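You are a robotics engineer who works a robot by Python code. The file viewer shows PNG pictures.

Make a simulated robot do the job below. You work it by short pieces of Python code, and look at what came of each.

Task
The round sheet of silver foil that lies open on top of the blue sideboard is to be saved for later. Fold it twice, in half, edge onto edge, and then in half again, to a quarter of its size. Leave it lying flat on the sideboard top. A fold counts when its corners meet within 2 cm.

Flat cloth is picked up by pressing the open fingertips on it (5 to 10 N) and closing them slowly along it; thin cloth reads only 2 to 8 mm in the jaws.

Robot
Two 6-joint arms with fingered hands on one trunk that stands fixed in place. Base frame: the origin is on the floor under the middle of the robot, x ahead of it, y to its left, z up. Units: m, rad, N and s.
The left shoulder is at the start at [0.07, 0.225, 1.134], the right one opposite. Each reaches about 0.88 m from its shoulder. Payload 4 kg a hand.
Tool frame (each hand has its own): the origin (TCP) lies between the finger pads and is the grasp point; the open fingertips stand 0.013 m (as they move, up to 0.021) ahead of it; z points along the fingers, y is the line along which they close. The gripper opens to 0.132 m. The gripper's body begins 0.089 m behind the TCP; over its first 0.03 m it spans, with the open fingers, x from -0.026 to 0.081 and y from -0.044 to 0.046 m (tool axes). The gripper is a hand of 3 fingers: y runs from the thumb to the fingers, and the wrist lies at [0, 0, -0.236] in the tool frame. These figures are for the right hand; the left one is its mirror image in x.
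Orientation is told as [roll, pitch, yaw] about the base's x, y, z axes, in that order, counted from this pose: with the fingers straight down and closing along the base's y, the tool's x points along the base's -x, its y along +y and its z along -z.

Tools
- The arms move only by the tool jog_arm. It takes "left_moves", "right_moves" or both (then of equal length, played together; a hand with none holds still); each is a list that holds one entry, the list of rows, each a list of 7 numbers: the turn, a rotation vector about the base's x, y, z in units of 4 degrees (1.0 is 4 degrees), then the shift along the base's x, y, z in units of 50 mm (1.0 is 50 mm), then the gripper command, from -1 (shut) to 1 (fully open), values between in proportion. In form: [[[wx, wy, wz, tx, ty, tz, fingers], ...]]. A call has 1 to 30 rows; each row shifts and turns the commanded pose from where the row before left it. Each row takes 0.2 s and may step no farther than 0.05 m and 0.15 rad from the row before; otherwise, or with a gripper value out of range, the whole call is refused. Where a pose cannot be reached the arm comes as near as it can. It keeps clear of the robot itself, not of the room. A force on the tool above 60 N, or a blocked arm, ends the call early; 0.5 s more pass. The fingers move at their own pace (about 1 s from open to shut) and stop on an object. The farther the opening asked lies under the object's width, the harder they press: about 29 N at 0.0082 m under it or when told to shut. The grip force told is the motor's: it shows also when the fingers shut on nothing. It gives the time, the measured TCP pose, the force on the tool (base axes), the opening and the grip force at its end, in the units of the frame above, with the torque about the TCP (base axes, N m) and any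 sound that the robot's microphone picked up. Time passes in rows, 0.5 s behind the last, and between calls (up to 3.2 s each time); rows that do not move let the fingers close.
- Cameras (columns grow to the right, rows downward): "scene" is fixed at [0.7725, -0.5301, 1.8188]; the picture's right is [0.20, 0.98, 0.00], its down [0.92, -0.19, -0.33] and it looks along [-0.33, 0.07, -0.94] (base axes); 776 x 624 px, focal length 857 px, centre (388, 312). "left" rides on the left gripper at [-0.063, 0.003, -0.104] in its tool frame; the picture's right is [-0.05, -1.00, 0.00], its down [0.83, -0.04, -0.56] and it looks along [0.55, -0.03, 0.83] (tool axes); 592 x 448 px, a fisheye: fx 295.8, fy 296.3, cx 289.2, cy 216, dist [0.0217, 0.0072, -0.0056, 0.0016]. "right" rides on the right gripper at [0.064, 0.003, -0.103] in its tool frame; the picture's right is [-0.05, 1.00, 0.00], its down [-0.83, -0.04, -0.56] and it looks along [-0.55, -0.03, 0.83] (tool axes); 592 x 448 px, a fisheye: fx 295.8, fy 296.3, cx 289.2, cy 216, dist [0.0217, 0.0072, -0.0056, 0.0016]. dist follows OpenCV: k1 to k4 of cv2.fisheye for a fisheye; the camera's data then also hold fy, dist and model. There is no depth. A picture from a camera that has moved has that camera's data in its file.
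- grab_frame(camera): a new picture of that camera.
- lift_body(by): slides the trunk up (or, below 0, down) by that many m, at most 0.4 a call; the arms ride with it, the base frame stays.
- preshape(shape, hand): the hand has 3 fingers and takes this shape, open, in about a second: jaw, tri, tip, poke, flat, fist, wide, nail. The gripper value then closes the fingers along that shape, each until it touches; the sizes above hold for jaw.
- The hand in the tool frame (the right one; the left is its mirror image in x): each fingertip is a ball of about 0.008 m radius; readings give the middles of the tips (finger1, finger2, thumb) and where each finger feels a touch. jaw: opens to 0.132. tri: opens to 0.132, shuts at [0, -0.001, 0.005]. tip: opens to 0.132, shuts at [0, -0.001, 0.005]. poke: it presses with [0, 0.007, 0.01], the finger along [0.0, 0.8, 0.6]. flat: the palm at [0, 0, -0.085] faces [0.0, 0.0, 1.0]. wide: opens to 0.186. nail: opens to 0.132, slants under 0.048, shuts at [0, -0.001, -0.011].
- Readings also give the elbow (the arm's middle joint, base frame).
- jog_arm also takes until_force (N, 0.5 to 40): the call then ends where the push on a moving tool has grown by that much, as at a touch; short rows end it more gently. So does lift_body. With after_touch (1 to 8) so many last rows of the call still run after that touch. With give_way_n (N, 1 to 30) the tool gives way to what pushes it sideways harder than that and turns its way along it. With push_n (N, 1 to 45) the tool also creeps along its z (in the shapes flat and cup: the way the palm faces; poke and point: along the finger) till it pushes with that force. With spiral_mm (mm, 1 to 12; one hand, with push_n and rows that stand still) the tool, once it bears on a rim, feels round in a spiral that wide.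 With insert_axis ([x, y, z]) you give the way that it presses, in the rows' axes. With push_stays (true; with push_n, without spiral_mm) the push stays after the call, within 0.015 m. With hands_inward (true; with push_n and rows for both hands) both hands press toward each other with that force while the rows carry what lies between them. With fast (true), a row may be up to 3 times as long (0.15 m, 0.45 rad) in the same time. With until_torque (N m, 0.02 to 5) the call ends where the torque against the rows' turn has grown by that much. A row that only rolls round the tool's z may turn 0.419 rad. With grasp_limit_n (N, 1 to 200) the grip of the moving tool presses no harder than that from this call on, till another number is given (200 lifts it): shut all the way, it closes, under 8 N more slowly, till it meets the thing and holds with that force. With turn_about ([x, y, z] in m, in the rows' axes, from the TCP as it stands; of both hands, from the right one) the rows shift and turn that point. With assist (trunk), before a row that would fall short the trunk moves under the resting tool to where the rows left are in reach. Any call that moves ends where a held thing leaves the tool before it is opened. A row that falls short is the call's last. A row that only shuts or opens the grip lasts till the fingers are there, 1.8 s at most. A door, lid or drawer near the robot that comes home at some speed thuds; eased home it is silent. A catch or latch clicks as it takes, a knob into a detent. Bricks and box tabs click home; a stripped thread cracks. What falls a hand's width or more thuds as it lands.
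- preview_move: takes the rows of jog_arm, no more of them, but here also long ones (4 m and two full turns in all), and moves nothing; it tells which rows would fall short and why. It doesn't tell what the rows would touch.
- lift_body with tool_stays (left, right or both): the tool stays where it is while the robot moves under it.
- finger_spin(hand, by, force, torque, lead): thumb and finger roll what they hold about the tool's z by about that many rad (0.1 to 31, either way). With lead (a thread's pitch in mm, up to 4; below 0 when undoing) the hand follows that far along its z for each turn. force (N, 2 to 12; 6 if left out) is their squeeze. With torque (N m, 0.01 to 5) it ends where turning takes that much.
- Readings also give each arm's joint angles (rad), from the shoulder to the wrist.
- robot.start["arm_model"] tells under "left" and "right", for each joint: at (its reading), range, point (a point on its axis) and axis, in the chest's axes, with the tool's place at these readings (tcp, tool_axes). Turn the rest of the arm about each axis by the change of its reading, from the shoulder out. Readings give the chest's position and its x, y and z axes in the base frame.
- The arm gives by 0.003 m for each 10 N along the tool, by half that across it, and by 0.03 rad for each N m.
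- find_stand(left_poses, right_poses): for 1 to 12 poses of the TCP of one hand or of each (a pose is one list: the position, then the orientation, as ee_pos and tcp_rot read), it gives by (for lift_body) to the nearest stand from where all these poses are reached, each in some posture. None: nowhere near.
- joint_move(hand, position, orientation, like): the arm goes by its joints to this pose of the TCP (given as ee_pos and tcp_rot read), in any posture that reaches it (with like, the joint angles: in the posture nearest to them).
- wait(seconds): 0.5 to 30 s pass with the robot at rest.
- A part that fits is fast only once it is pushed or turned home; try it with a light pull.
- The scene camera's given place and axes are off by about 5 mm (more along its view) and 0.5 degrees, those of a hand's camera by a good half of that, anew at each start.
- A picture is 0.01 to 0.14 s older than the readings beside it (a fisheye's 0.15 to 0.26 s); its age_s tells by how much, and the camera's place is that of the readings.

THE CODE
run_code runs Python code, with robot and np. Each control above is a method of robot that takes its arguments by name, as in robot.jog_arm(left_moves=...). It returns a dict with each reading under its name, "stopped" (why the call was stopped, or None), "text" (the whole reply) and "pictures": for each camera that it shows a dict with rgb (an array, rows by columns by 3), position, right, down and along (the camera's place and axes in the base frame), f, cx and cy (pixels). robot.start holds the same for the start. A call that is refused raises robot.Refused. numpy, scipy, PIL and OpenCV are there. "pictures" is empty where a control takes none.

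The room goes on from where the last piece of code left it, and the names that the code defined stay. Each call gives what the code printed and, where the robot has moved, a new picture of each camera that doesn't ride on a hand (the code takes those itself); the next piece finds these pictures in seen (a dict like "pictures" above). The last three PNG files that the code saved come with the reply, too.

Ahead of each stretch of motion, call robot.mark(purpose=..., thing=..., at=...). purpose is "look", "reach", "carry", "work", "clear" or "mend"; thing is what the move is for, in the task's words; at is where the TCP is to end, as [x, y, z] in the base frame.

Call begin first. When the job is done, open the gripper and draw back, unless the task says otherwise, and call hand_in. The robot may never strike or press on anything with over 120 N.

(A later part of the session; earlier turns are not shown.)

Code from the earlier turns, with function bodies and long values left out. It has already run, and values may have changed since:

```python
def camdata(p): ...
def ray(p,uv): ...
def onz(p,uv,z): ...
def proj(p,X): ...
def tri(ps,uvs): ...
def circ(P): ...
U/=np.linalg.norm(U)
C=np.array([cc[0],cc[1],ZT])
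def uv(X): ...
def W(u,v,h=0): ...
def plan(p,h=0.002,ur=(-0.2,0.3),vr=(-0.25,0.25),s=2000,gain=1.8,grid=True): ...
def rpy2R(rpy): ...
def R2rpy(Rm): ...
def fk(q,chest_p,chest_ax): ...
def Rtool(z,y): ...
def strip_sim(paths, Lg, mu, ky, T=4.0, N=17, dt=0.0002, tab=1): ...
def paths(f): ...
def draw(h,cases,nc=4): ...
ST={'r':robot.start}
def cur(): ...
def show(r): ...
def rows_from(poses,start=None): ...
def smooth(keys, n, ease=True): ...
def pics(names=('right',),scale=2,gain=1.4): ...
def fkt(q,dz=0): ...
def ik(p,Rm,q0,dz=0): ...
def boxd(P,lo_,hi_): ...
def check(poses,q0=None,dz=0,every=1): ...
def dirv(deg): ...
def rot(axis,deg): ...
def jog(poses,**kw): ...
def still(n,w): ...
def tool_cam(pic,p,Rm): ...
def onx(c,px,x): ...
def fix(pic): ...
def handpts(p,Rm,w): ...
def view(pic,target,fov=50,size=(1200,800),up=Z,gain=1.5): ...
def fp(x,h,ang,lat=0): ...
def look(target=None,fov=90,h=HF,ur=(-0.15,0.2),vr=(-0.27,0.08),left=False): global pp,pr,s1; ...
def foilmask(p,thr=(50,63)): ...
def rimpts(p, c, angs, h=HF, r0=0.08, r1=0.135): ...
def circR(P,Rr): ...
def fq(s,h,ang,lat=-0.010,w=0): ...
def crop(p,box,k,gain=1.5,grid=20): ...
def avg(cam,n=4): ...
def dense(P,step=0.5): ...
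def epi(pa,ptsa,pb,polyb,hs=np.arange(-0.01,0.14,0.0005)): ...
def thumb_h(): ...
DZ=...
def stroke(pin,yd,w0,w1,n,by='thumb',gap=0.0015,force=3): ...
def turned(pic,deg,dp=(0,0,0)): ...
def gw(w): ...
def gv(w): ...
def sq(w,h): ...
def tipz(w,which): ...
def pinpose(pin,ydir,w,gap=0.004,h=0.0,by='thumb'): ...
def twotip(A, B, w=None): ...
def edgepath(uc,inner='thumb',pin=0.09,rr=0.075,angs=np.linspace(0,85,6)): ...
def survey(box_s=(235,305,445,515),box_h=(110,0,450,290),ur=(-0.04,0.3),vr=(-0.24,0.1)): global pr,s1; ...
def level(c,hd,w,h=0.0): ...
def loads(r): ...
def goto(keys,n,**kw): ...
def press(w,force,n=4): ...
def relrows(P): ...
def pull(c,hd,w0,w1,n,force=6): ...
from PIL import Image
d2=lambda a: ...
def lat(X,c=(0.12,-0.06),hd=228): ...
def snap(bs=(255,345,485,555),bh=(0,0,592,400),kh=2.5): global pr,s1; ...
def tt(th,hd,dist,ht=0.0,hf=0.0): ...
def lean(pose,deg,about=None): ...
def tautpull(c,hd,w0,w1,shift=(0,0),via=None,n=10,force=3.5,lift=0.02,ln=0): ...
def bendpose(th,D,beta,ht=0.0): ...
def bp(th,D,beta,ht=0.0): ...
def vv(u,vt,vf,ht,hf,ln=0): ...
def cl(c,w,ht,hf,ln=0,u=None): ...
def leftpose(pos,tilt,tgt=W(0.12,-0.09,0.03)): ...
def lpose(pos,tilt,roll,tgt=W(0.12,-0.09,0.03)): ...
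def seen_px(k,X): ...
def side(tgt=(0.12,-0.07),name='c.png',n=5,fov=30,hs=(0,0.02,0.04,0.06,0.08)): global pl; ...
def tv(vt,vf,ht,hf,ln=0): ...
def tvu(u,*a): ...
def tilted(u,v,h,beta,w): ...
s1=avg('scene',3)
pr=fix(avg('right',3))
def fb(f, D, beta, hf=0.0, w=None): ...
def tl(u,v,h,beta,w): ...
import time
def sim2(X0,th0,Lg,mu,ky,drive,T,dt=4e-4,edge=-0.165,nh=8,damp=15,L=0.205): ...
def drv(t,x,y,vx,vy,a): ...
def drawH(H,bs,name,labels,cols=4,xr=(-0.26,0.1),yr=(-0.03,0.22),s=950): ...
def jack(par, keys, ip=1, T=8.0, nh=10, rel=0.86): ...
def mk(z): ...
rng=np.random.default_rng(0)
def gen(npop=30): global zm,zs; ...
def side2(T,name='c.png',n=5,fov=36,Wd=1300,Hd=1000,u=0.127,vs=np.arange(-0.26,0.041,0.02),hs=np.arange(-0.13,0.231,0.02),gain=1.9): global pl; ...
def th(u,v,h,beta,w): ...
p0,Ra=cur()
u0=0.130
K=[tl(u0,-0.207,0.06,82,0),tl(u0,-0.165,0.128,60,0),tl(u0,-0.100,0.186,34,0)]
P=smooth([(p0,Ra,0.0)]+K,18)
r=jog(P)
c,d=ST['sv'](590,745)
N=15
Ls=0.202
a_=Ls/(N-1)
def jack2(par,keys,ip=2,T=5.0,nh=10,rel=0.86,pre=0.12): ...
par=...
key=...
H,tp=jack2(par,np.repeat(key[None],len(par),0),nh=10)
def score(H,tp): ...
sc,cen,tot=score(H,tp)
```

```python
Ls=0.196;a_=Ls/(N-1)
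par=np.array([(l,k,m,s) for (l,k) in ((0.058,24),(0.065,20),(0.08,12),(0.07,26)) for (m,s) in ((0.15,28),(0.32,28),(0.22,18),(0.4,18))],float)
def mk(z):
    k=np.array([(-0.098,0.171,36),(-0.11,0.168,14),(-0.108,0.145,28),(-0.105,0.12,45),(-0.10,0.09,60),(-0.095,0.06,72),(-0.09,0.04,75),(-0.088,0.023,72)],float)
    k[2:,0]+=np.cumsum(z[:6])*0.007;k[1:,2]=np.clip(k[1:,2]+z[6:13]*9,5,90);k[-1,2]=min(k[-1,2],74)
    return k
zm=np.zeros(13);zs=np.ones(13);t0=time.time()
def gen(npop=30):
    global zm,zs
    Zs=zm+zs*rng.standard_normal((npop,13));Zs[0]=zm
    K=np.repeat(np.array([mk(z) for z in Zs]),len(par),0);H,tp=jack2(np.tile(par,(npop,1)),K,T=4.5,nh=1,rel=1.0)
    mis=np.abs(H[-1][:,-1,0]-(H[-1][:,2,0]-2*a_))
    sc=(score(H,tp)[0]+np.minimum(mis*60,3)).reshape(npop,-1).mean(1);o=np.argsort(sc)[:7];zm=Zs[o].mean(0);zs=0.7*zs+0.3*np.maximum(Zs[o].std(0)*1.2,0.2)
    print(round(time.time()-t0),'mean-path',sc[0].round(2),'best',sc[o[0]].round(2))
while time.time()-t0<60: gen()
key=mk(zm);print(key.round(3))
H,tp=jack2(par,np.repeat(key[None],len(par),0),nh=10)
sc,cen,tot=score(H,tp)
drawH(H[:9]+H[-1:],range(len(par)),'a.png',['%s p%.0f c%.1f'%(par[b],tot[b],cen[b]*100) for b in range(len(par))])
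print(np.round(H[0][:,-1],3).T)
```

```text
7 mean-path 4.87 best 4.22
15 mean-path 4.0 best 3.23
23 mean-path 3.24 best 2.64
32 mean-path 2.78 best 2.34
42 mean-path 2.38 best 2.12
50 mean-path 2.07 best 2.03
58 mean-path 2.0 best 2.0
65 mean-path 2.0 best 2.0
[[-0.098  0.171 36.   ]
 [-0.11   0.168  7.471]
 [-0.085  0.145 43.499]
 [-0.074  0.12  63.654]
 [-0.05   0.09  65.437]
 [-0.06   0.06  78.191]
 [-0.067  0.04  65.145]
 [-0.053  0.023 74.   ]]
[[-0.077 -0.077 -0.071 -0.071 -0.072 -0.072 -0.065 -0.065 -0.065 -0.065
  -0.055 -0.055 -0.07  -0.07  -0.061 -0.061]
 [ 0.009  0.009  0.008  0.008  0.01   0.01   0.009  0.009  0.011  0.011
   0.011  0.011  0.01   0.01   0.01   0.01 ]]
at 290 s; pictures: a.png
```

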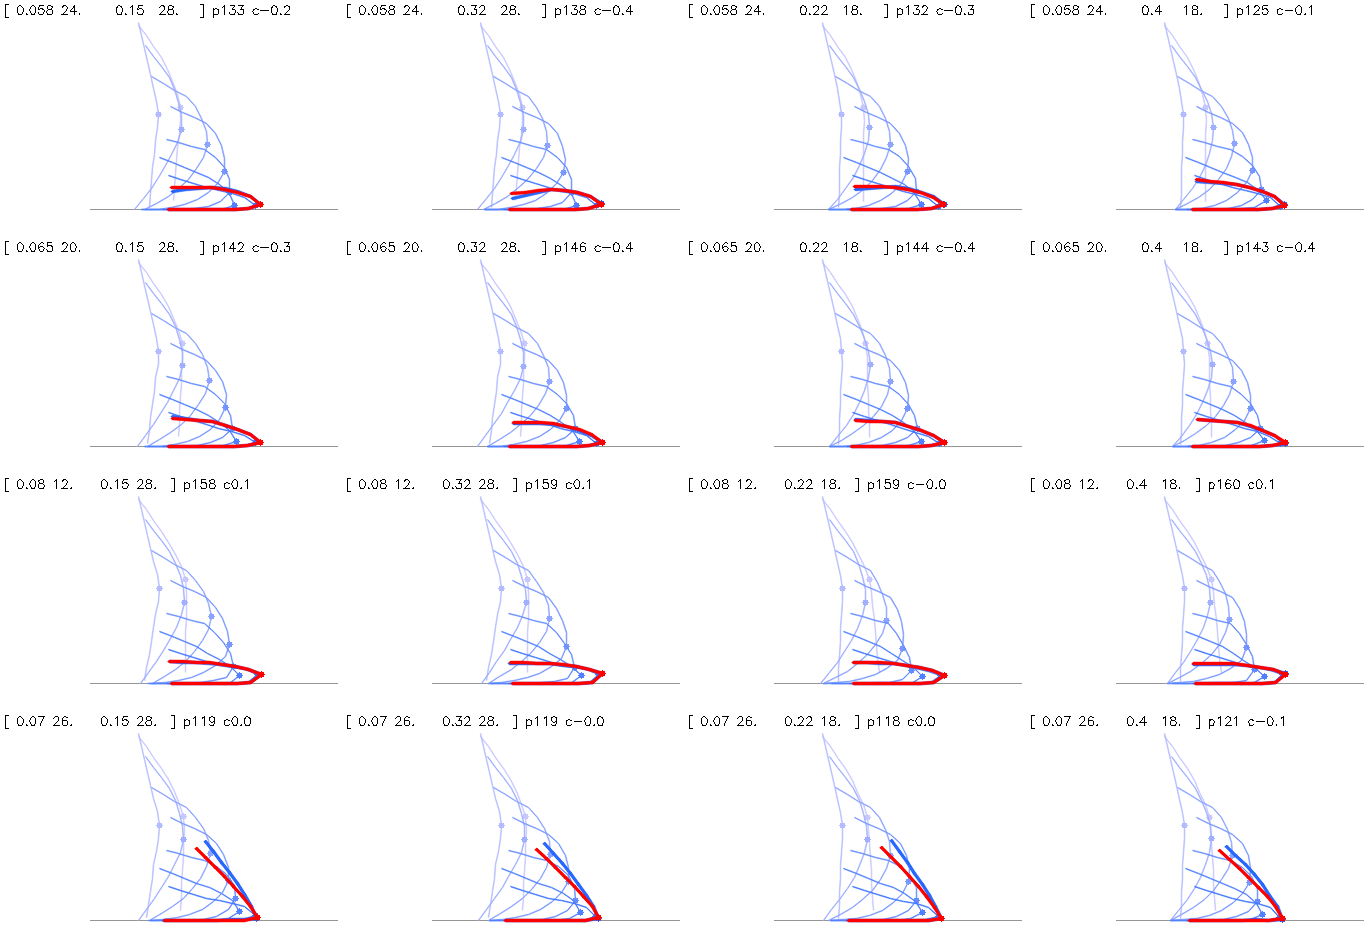

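```python
Ls=0.187;a_=Ls/(N-1)
par=np.array([(l,k,m,s) for (l,k) in ((0.058,24),(0.065,20),(0.08,12),(0.07,26)) for (m,s) in ((0.15,26),(0.32,26),(0.22,15),(0.4,15))],float)
def mk(z):
    k=np.array([(-0.098,0.171,36),(-0.135,0.163,8),(-0.113,0.137,38),(-0.099,0.113,58),(-0.087,0.085,68),(-0.085,0.06,74),(-0.085,0.042,73),(-0.082,0.028,61)],float)
    k[2:,0]+=np.cumsum(z[:6])*0.004;k[1:,2]=np.clip(k[1:,2]+z[6:13]*5,5,85);k[-1,2]=min(k[-1,2],62);k[-2,2]=min(k[-2,2],74)
    return k
zm=np.zeros(13);zs=np.ones(13);t0=time.time()
def gen(npop=30):
    global zm,zs
    Zs=zm+zs*rng.standard_normal((npop,13));Zs[0]=zm
    K=np.repeat(np.array([mk(z) for z in Zs]),len(par),0);H,tp=jack2(np.tile(par,(npop,1)),K,T=4.5,nh=1,rel=1.0)
    mis=np.abs(H[-1][:,-1,0]-(H[-1][:,2,0]-2*a_))
    sc=(score(H,tp)[0]+np.minimum(mis*60,3)).reshape(npop,-1).mean(1)+0.02*(Zs**2).sum(1);o=np.argsort(sc)[:7];zm=Zs[o].mean(0);zs=0.7*zs+0.3*np.maximum(Zs[o].std(0)*1.2,0.2)
    print(round(time.time()-t0),'mean-path',sc[0].round(2),'best',sc[o[0]].round(2))
while time.time()-t0<50: gen()
key=mk(zm);print(key.round(3))
H,tp=jack2(par,np.repeat(key[None],len(par),0),nh=10)
sc,cen,tot=score(H,tp)
drawH(H[:9]+H[-1:],range(len(par)),'a.png',['%s p%.0f c%.1f'%(par[b],tot[b],cen[b]*100) for b in range(len(par))])
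print(np.round(H[0][:,-1],3).T)
for h in H: print(np.round(h[[4,5,6,7,10],2].mean(0),3),'tip',np.round(h[[4,5,6,7,10],-1,0],3),'crease',np.round(h[5,7],3))
```

```text
9 mean-path 4.85 best 2.57
16 mean-path 2.71 best 2.5
22 mean-path 2.43 best 2.43
29 mean-path 2.44 best 2.44
37 mean-path 2.53 best 2.37
44 mean-path 2.55 best 2.49
52 mean-path 2.5 best 2.35
[[-0.098  0.171 36.   ]
 [-0.135  0.163  7.59 ]
 [-0.115  0.137 42.778]
 [-0.101  0.113 58.674]
 [-0.098  0.085 69.705]
 [-0.1    0.06  74.393]
 [-0.106  0.042 72.524]
 [-0.103  0.028 61.828]]
[[-0.074 -0.074 -0.067 -0.067 -0.07  -0.07  -0.061 -0.061 -0.064 -0.064
  -0.052 -0.052 -0.067 -0.067 -0.057 -0.057]
 [ 0.016  0.016  0.016  0.016  0.017  0.017  0.017  0.017  0.019  0.019
   0.019  0.019  0.018  0.018  0.018  0.018]]
[-0.098  0.171] tip [-0.07  -0.07  -0.061 -0.061 -0.052] crease [-0.068  0.111]
[-0.128  0.165] tip [-0.121 -0.121 -0.112 -0.112 -0.113] crease [-0.112  0.099]
[-0.119  0.142] tip [-0.142 -0.143 -0.143 -0.143 -0.141] crease [-0.097  0.08 ]
[-0.104  0.118] tip [-0.138 -0.141 -0.142 -0.143 -0.141] crease [-0.074  0.061]
[-0.099  0.091] tip [-0.138 -0.141 -0.142 -0.143 -0.141] crease [-0.064  0.039]
[-0.099  0.065] tip [-0.142 -0.141 -0.143 -0.143 -0.144] crease [-0.054  0.021]
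[-0.104  0.046] tip [-0.144 -0.141 -0.143 -0.143 -0.147] crease [-0.05  0.01]
[-0.103  0.031] tip [-0.137 -0.137 -0.137 -0.138 -0.138] crease [-0.044  0.003]
[-0.103  0.029] tip [-0.135 -0.135 -0.134 -0.135 -0.136] crease [-0.042  0.004]
[-0.102  0.029] tip [-0.135 -0.135 -0.134 -0.135 -0.136] crease [-0.042  0.003]
at 290 s; pictures: a.png
```

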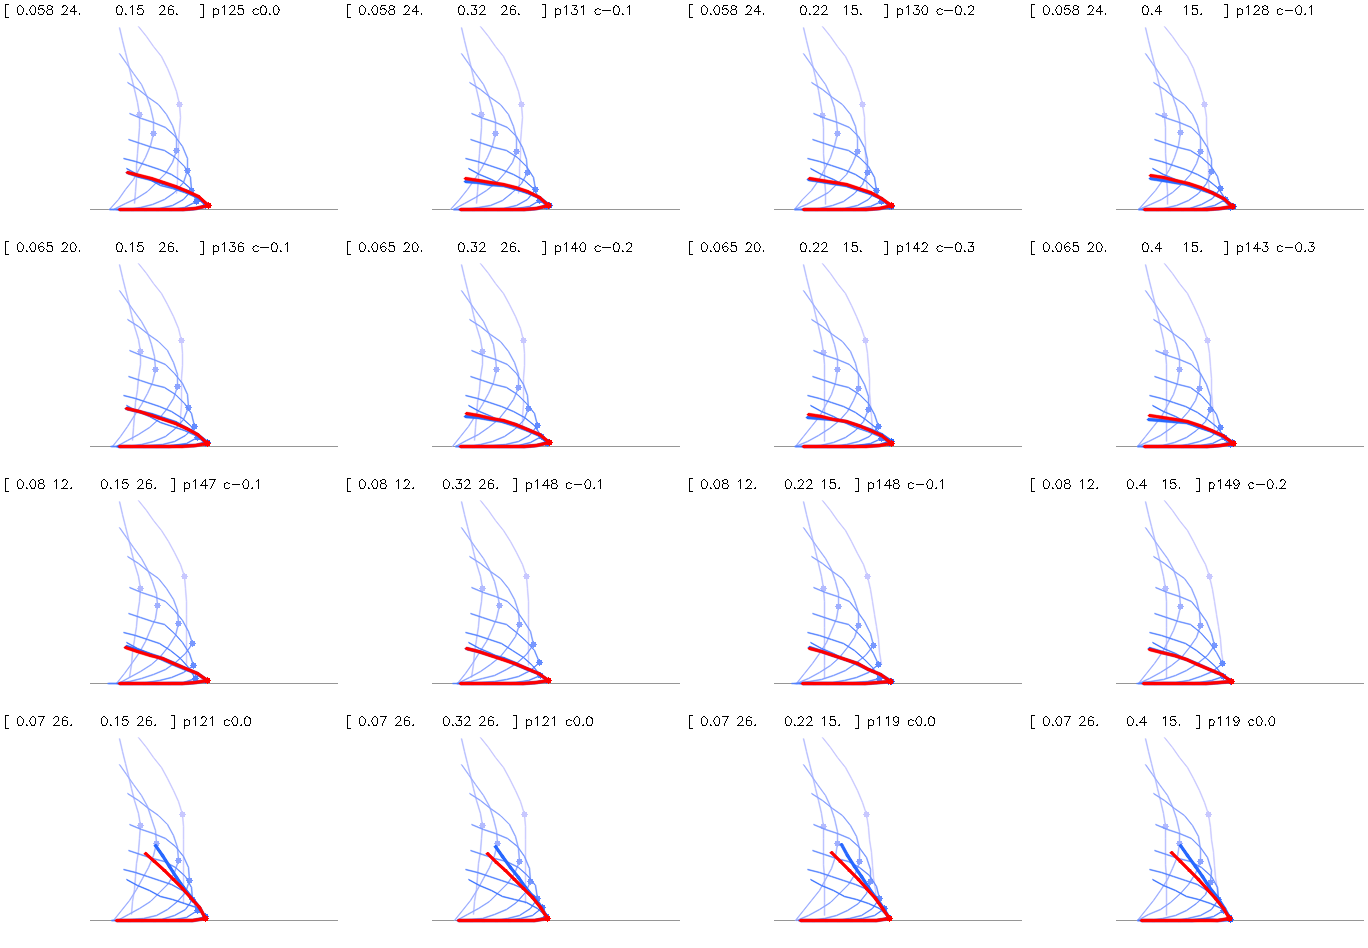

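```python
def pk(v,Hh,beta,w=0.0,u=0.130):
    p,Rm,_=tl(u,v,Hh+0.0105,beta,w);return (p-0.006*Rm[:,2],Rm,w)
p0,Ra=cur()
A=smooth([(p0,Ra,0.0),pk(-0.118,0.167,18),pk(-0.133,0.157,8)],6)
Bp=smooth([A[-1],pk(-0.125,0.146,22),pk(-0.113,0.133,42),pk(-0.100,0.110,58)],11)
P=A+Bp
print(robot.preview_move(right_moves=[rows_from(P)])['text']);check(P,dz=DZ,every=3);
```

```text
every row is in reach
right fingertips at the last pose, as now bent (base frame): [[0.574, -0.466, 0.914], [0.558, -0.483, 0.914], [0.561, -0.47, 0.906]]
0 [ 0.129  -0.1044  0.1866] [ 2.93  0.64  1.85  1.86  0.88 -1.85] err 0.0 0.0 elb [-0.1  -0.41  0.51] wr [ 0.13 -0.23  0.39] oven 0.257
3 [ 0.1301 -0.1231  0.1818] [ 2.86  0.61  1.66  2.27  1.02 -2.18] err 0.0 0.0 elb [-0.09 -0.4   0.51] wr [ 0.13 -0.19  0.41] oven 0.258
6 [ 0.13   -0.1326  0.1711] [ 2.82  0.62  1.63  2.35  1.06 -2.24] err 0.0 0.0 elb [-0.08 -0.39  0.5 ] wr [ 0.13 -0.18  0.4 ] oven 0.258
9 [ 0.13   -0.1261  0.1603] [ 2.9   0.65  1.85  1.96  0.9  -1.91] err 0.0 0.0 elb [-0.1 -0.4  0.5] wr [ 0.13 -0.22  0.38] oven 0.26
12 [ 0.13   -0.1173  0.1483] [ 2.9   0.69  2.08  1.35  0.87 -1.36] err 0.0 0.0 elb [-0.11 -0.4   0.5 ] wr [ 0.13 -0.27  0.33] oven 0.262
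15 [ 0.13   -0.1074  0.1288] [ 2.77  0.69  2.19  0.87  1.01 -0.93] err 0.0 0.0 elb [-0.09 -0.38  0.48] wr [ 0.13 -0.3   0.26] oven 0.26
16 [ 0.13   -0.1051  0.1237] [ 2.73  0.68  2.2   0.79  1.05 -0.85] err 0.0 0.0 elb [-0.08 -0.37  0.48] wr [ 0.13 -0.31  0.25] oven 0.258
at 290 s; pictures: scene
```

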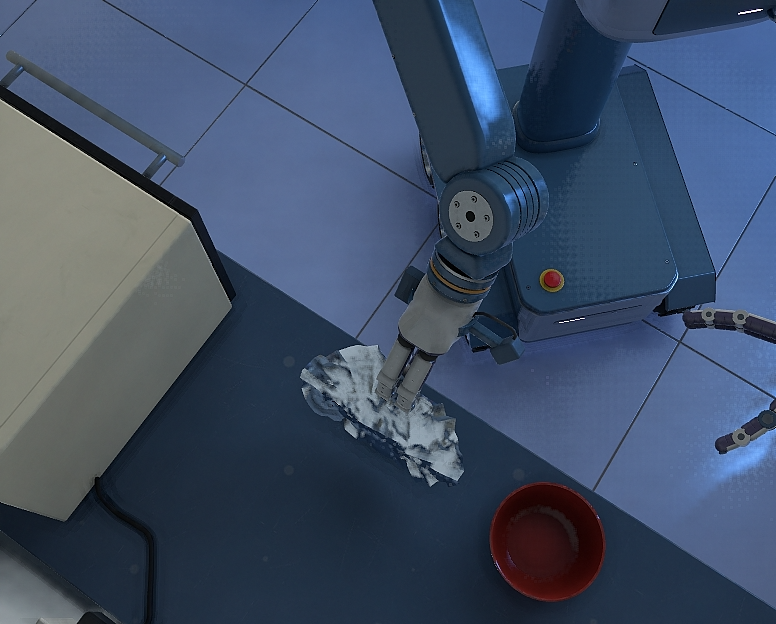

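```python
robot.mark(purpose='work',thing='foil: set its bottom rim down and fold it in half',at=[float(x) for x in pk(-0.103,0.028,62)[0]])
r=jog(A);print(thumb_h())
snap(bs=(270,300,500,490),bh=(0,0,592,448)); side2((0.127,-0.11,0.09),fov=40)
```

```text
t 291.6 stop None uvh [ 0.1317 -0.1336  0.1756] rpy [   7.8    0.  -135.8] F(uvz) [-0.4  0.4  0.1] T [-0.04, 0.02, -0.01] w 0.0 gf 2.2
  tips [[0.0117, 0.0039, 0.006], [-0.0121, 0.0047, 0.0068], [-0.0004, -0.006, 0.0053]] q [2.796, 0.606, 0.0, 1.573, 2.428, 1.11, -2.297] elbow [-0.0928 -0.4105  0.5011] chest [0.0203, 0.0011, 1.0537]
   {"right joints allow a turn about the tool's z of": [5.236, -0.524]}
[array([ 0.1434, -0.1288,  0.1702]), array([ 0.1196, -0.1281,  0.1695]), array([ 0.1313, -0.1388,  0.1695])]
at 292 s; pictures: scene, a.png, b.png, c.png
```

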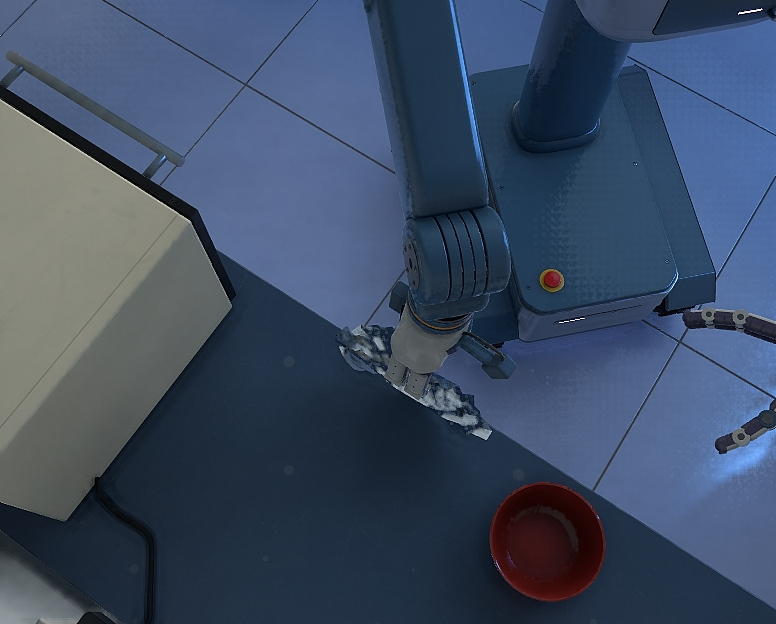

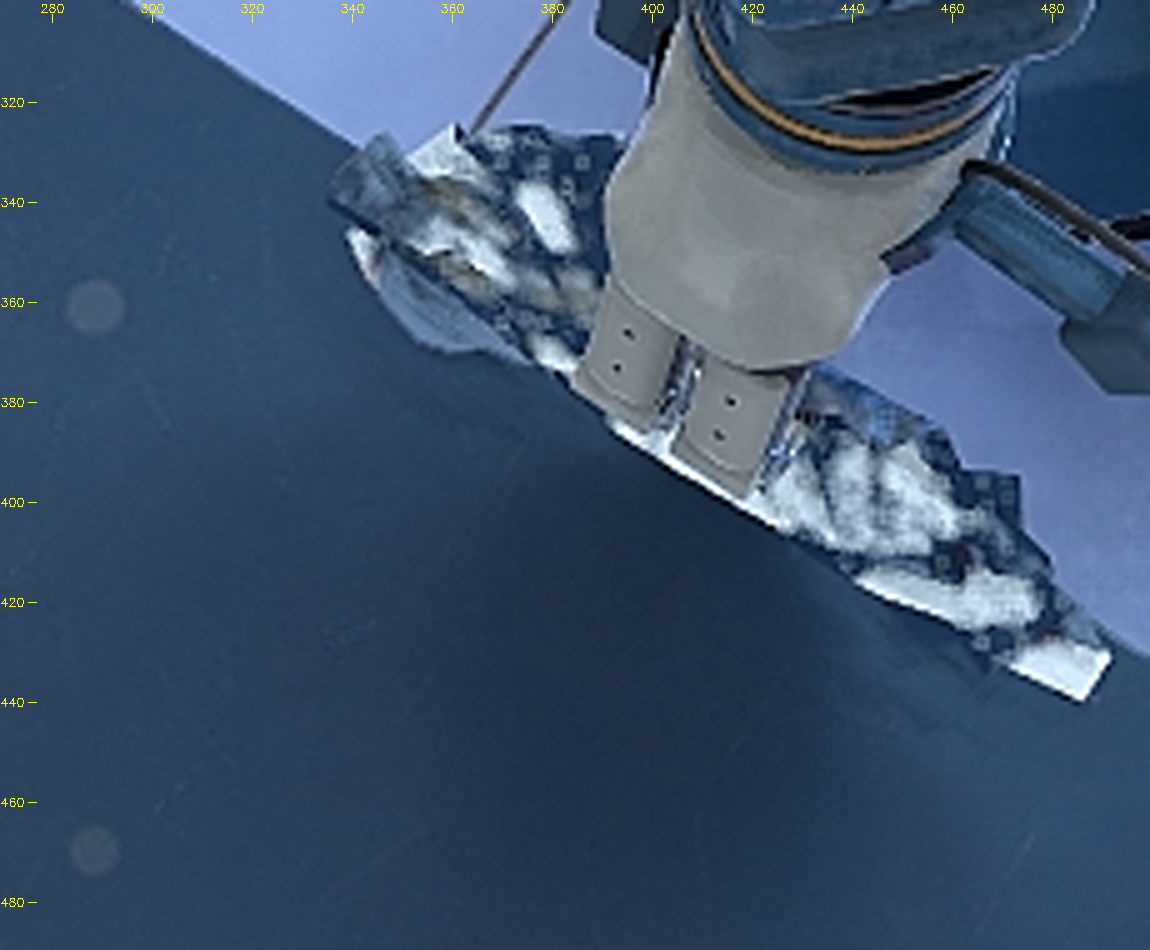

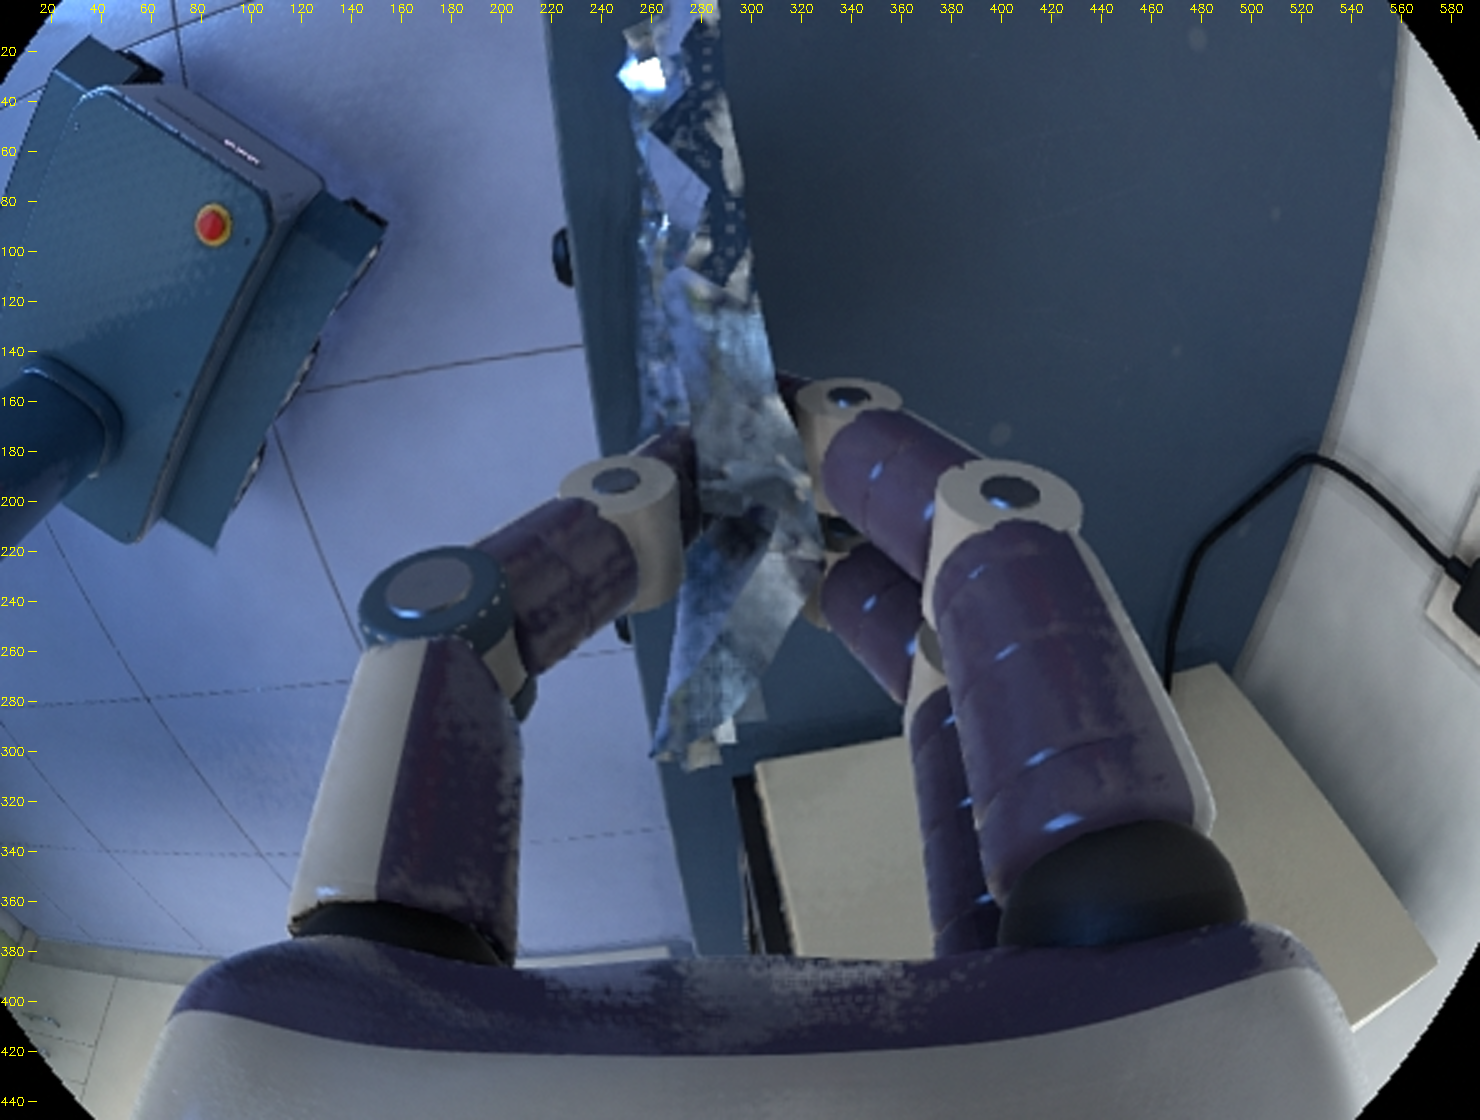

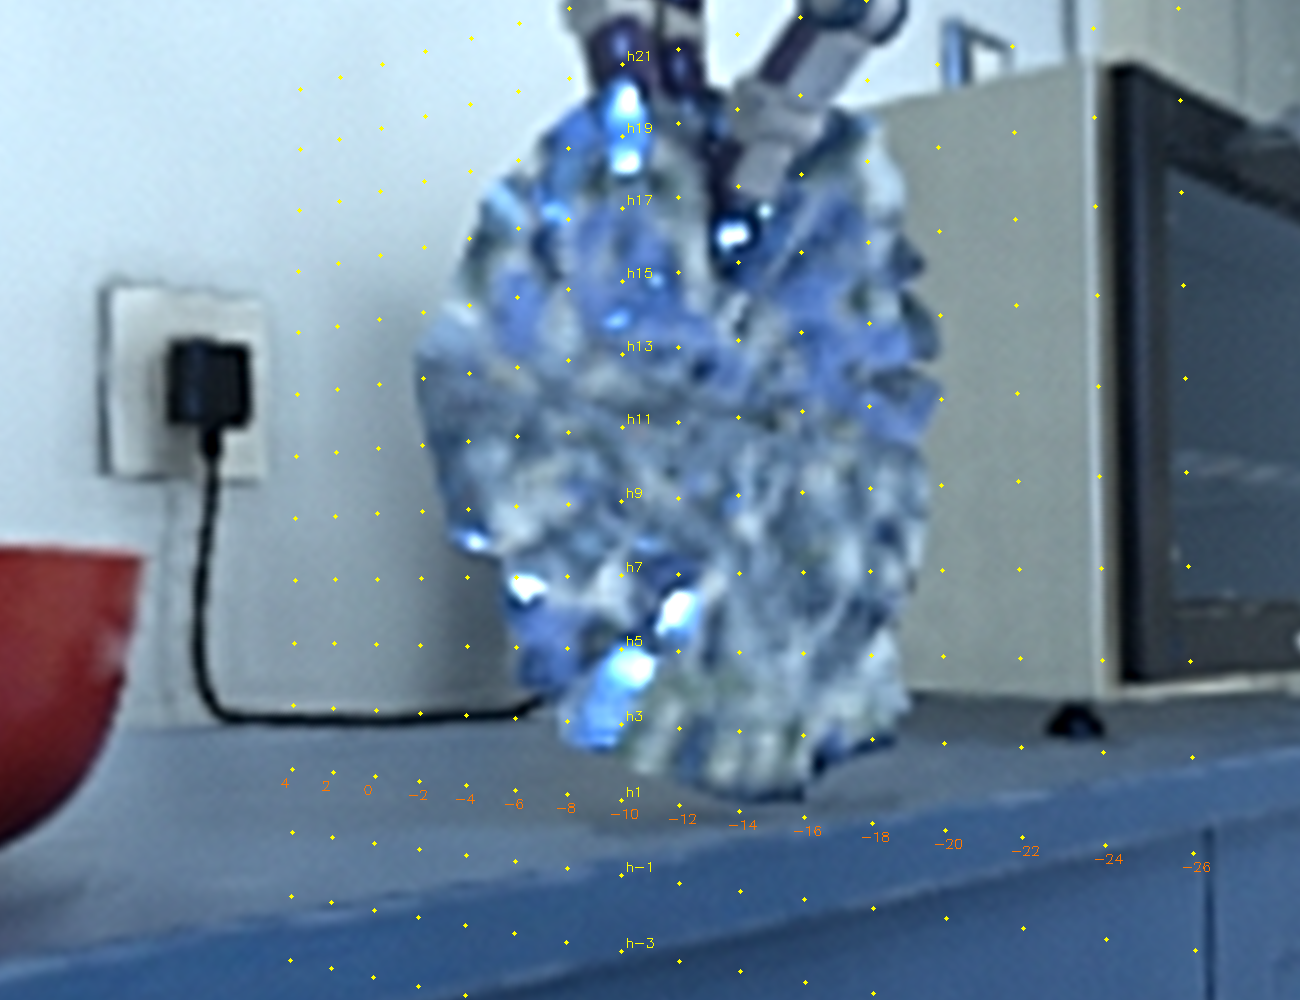

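```python
p0,Ra=cur()
Bp=smooth([(p0,Ra,0.0),pk(-0.126,0.147,20),pk(-0.113,0.132,42),pk(-0.099,0.109,58)],12)
r=jog(Bp);print(thumb_h())
snap(bs=(270,300,500,490),bh=(0,0,592,448)); side2((0.127,-0.10,0.07),fov=40)
```

```text
t 295.2 stop None uvh [ 0.1287 -0.1049  0.1217] rpy [  58.2   -0.2 -135.2] F(uvz) [-0.3 -0.7  0.2] T [0.01, 0.01, 0.01] w 0.0 gf 2.6
  tips [[0.0124, 0.0032, 0.0061], [-0.0121, 0.0047, 0.0068], [-0.0004, -0.006, 0.0053]] q [2.73, 0.702, 0.0, 2.201, 0.773, 1.058, -0.855] elbow [-0.1051 -0.3867  0.4792] chest [0.0202, 0.0011, 1.0537]
   {"right joints allow a turn about the tool's z of": [3.84, -2.094]}
[array([ 0.1411, -0.0981,  0.1212]), array([ 0.1166, -0.0966,  0.1222]), array([ 0.1283, -0.1036,  0.1138])]
at 295 s; pictures: scene, a.png, b.png, c.png
```

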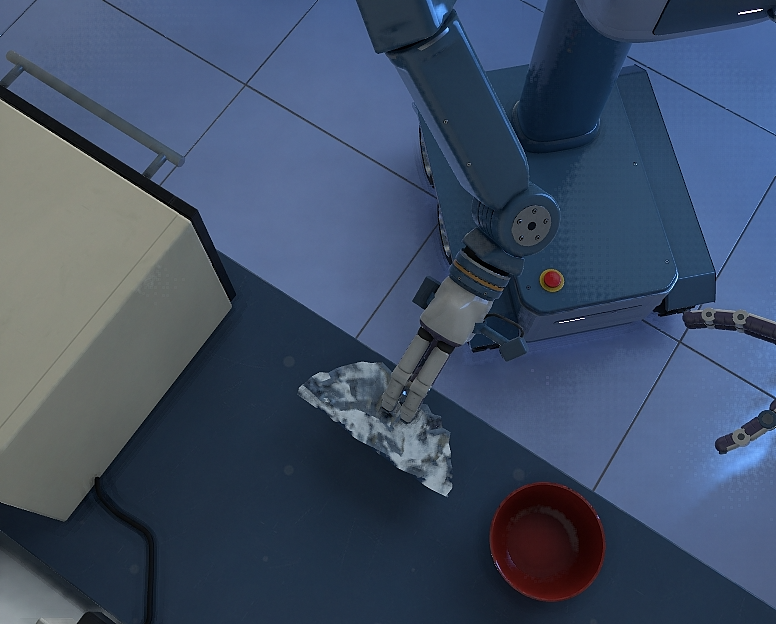

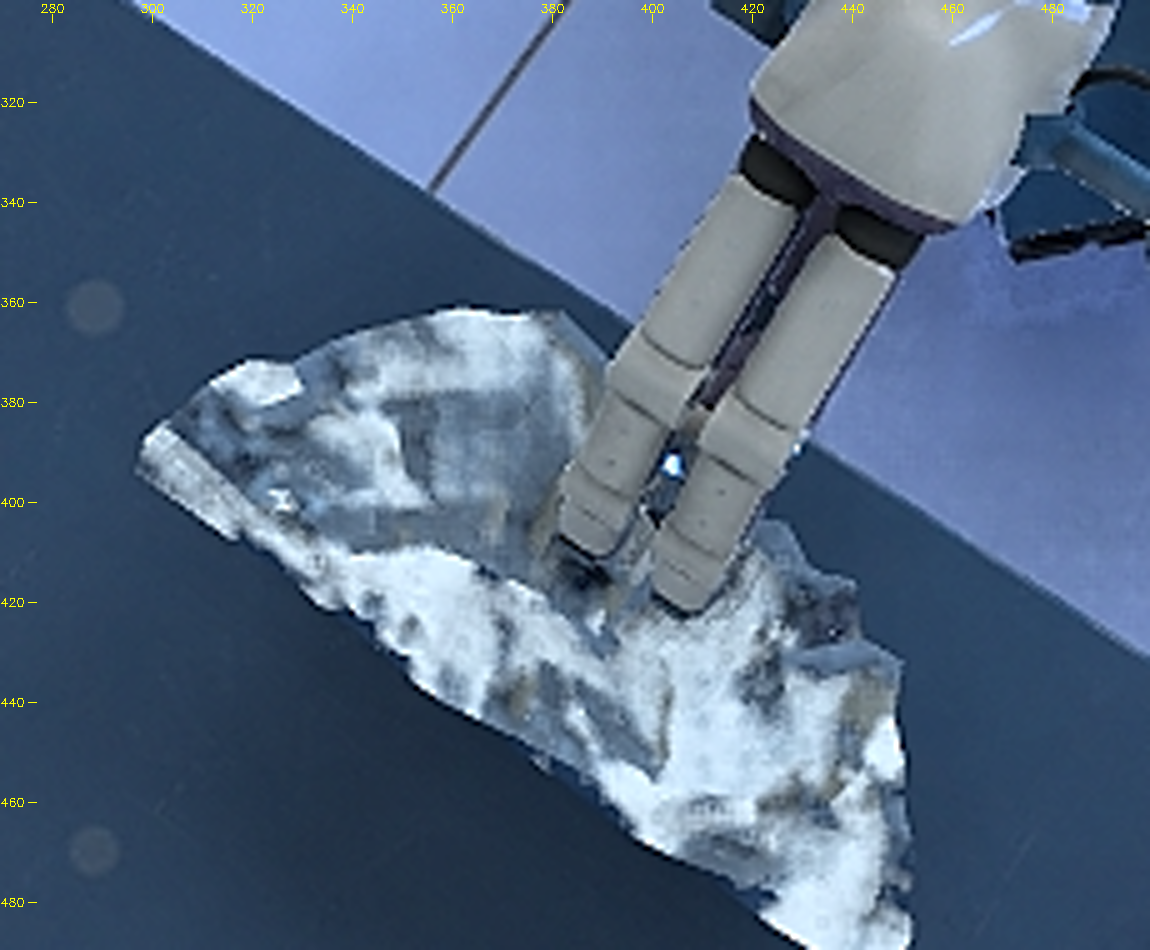

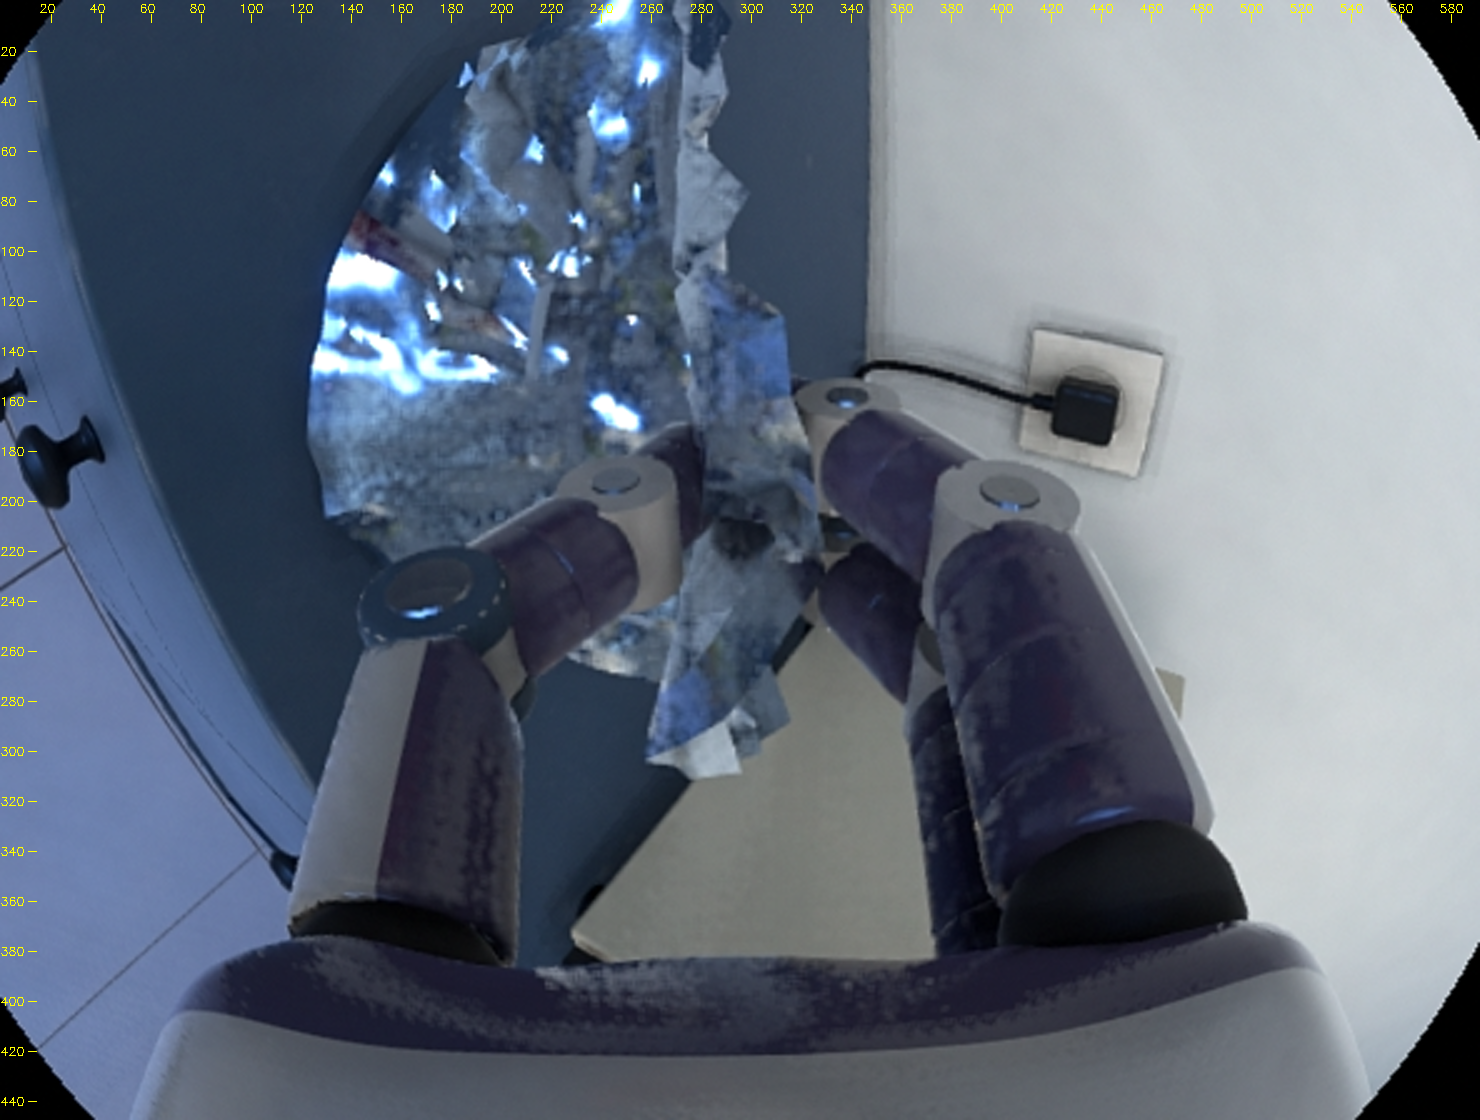

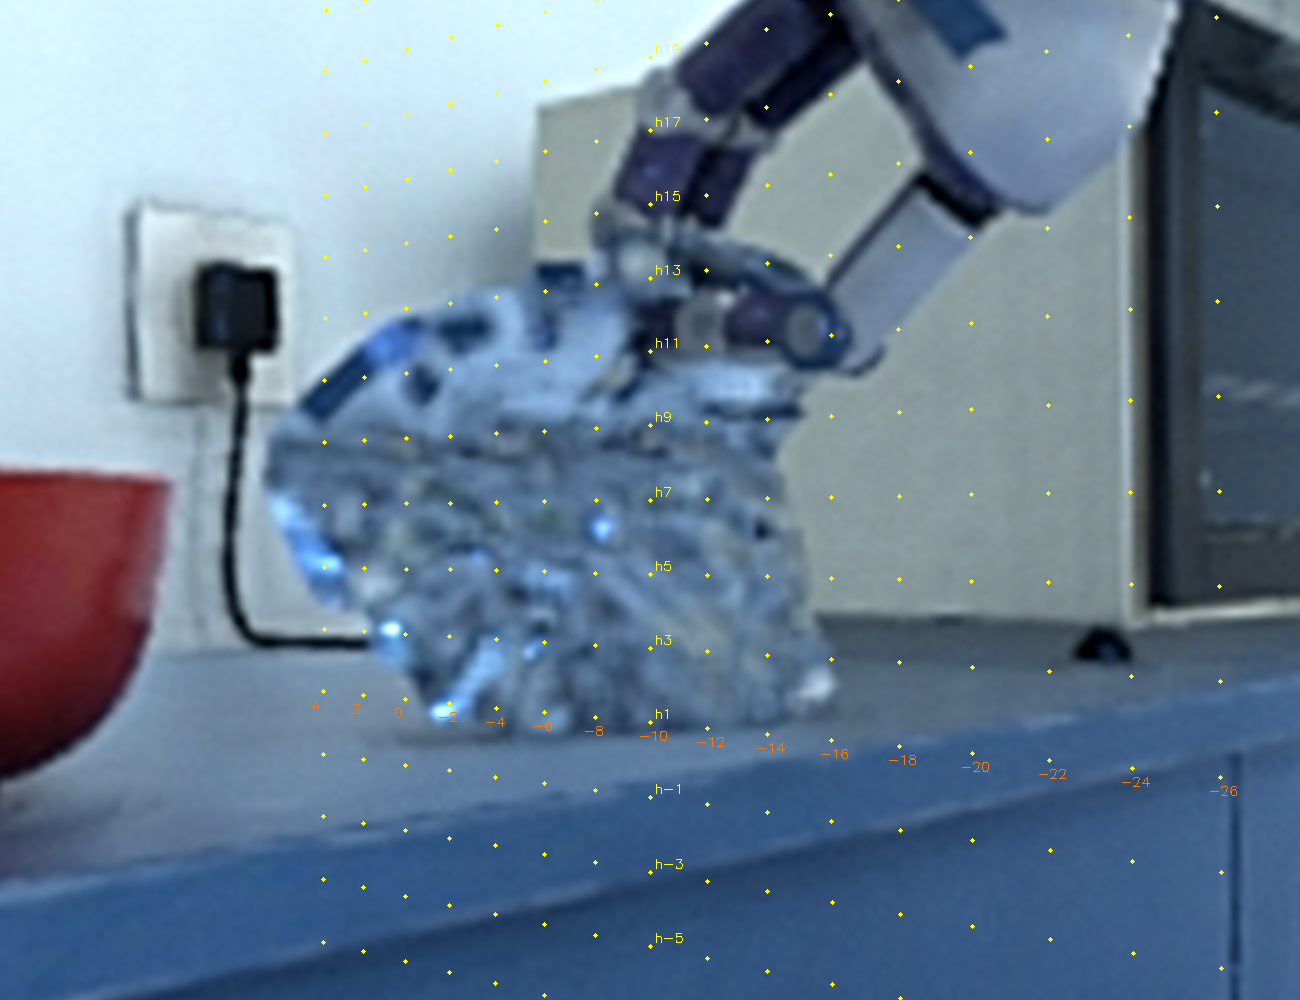

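```python
print('rim',[np.round(uv(onz(pr,np.array([px],float),0.79+0.012))[0],3).tolist() for px in [(150,70),(130,110),(124,150),(123,175),(129,205)]])
for h in (0.078,0.085): print('crease ends',[np.round(uv(onz(s1,np.array([px],float),0.79+h))[0],3).tolist() for px in [(297,393),(448,495),(378,452)]])
for px in [(268,470),(778,450),(545,733),(445,718)]:
    c,d=ST['sv'](*px)
    print(px,[np.round(uv(c+(u-(c-C)@U)/(d@U)*d)[0],3).tolist() for u in ((0.225,) if px[0]<300 else (0.025,) if px[0]>700 else (0.15,0.18,0.2))])
Image.fromarray(plan(pr,0.012,(-0.02,0.28),(-0.2,0.1),3500,1.5)).save('a.png')
```

```text
rim [[0.182, -0.087, 0.012], [0.161, -0.106, 0.012], [0.14, -0.116, 0.012], [0.126, -0.122, 0.012], [0.106, -0.124, 0.012]]
crease ends [[0.02, -0.054, 0.078], [0.224, -0.052, 0.078], [0.134, -0.049, 0.078]]
crease ends [[0.021, -0.053, 0.085], [0.224, -0.052, 0.085], [0.135, -0.048, 0.085]]
(268, 470) [[0.225, -0.063, 0.076]]
(778, 450) [[0.025, -0.065, 0.088]]
(545, 733) [[0.15, -0.083, 0.008], [0.18, -0.113, 0.013], [0.2, -0.133, 0.016]]
(445, 718) [[0.15, -0.044, 0.009], [0.18, -0.077, 0.014], [0.2, -0.099, 0.017]]
at 295 s; pictures: a.png
```

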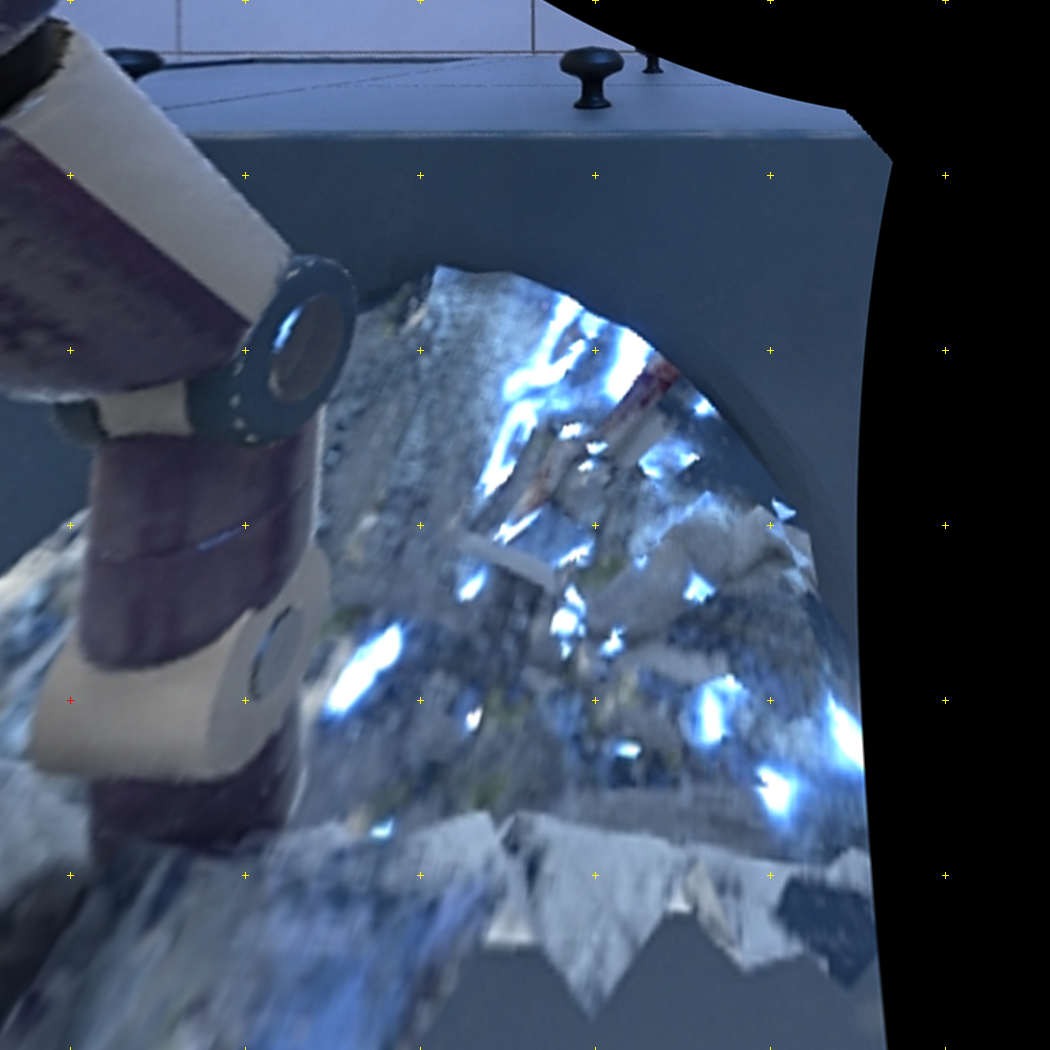

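```python
p0,Ra=cur();uu=0.128
P=smooth([(p0,Ra,0.0),pk(-0.096,0.085,68,u=uu),pk(-0.095,0.06,74,u=uu),pk(-0.095,0.042,73,u=uu),pk(-0.092,0.027,63,u=uu)],12)
print(robot.preview_move(right_moves=[rows_from(P)])['text'])
r=jog(P);print(thumb_h())
snap(bs=(270,340,500,530),bh=(0,0,592,448)); side2((0.127,-0.09,0.04),fov=34,Hd=700)
```

```text
every row is in reach
right fingertips at the last pose, as now bent (base frame): [[0.578, -0.473, 0.829], [0.562, -0.491, 0.83], [0.566, -0.478, 0.822]]
t 298.0 stop None uvh [ 0.129  -0.0948  0.0396] rpy [  63.1    0.3 -135.3] F(uvz) [ 0.2  0.2 -0.2] T [0.01, 0.01, 0.0] w 0.0 gf 2.7
  tips [[0.0124, 0.0032, 0.0061], [-0.0121, 0.0047, 0.0068], [-0.0004, -0.006, 0.0053]] q [2.384, 0.607, 0.0, 2.135, 0.515, 1.157, -0.476] elbow [-0.0336 -0.3491  0.4378] chest [0.0203, 0.0012, 1.0537]
   {"right joints allow a turn about the tool's z of": [3.316, -2.443]}
[array([ 0.1414, -0.088 ,  0.0398]), array([ 0.1169, -0.0866,  0.0407]), array([ 0.1286, -0.0928,  0.0318])]
at 298 s; pictures: scene, a.png, b.png, c.png
```

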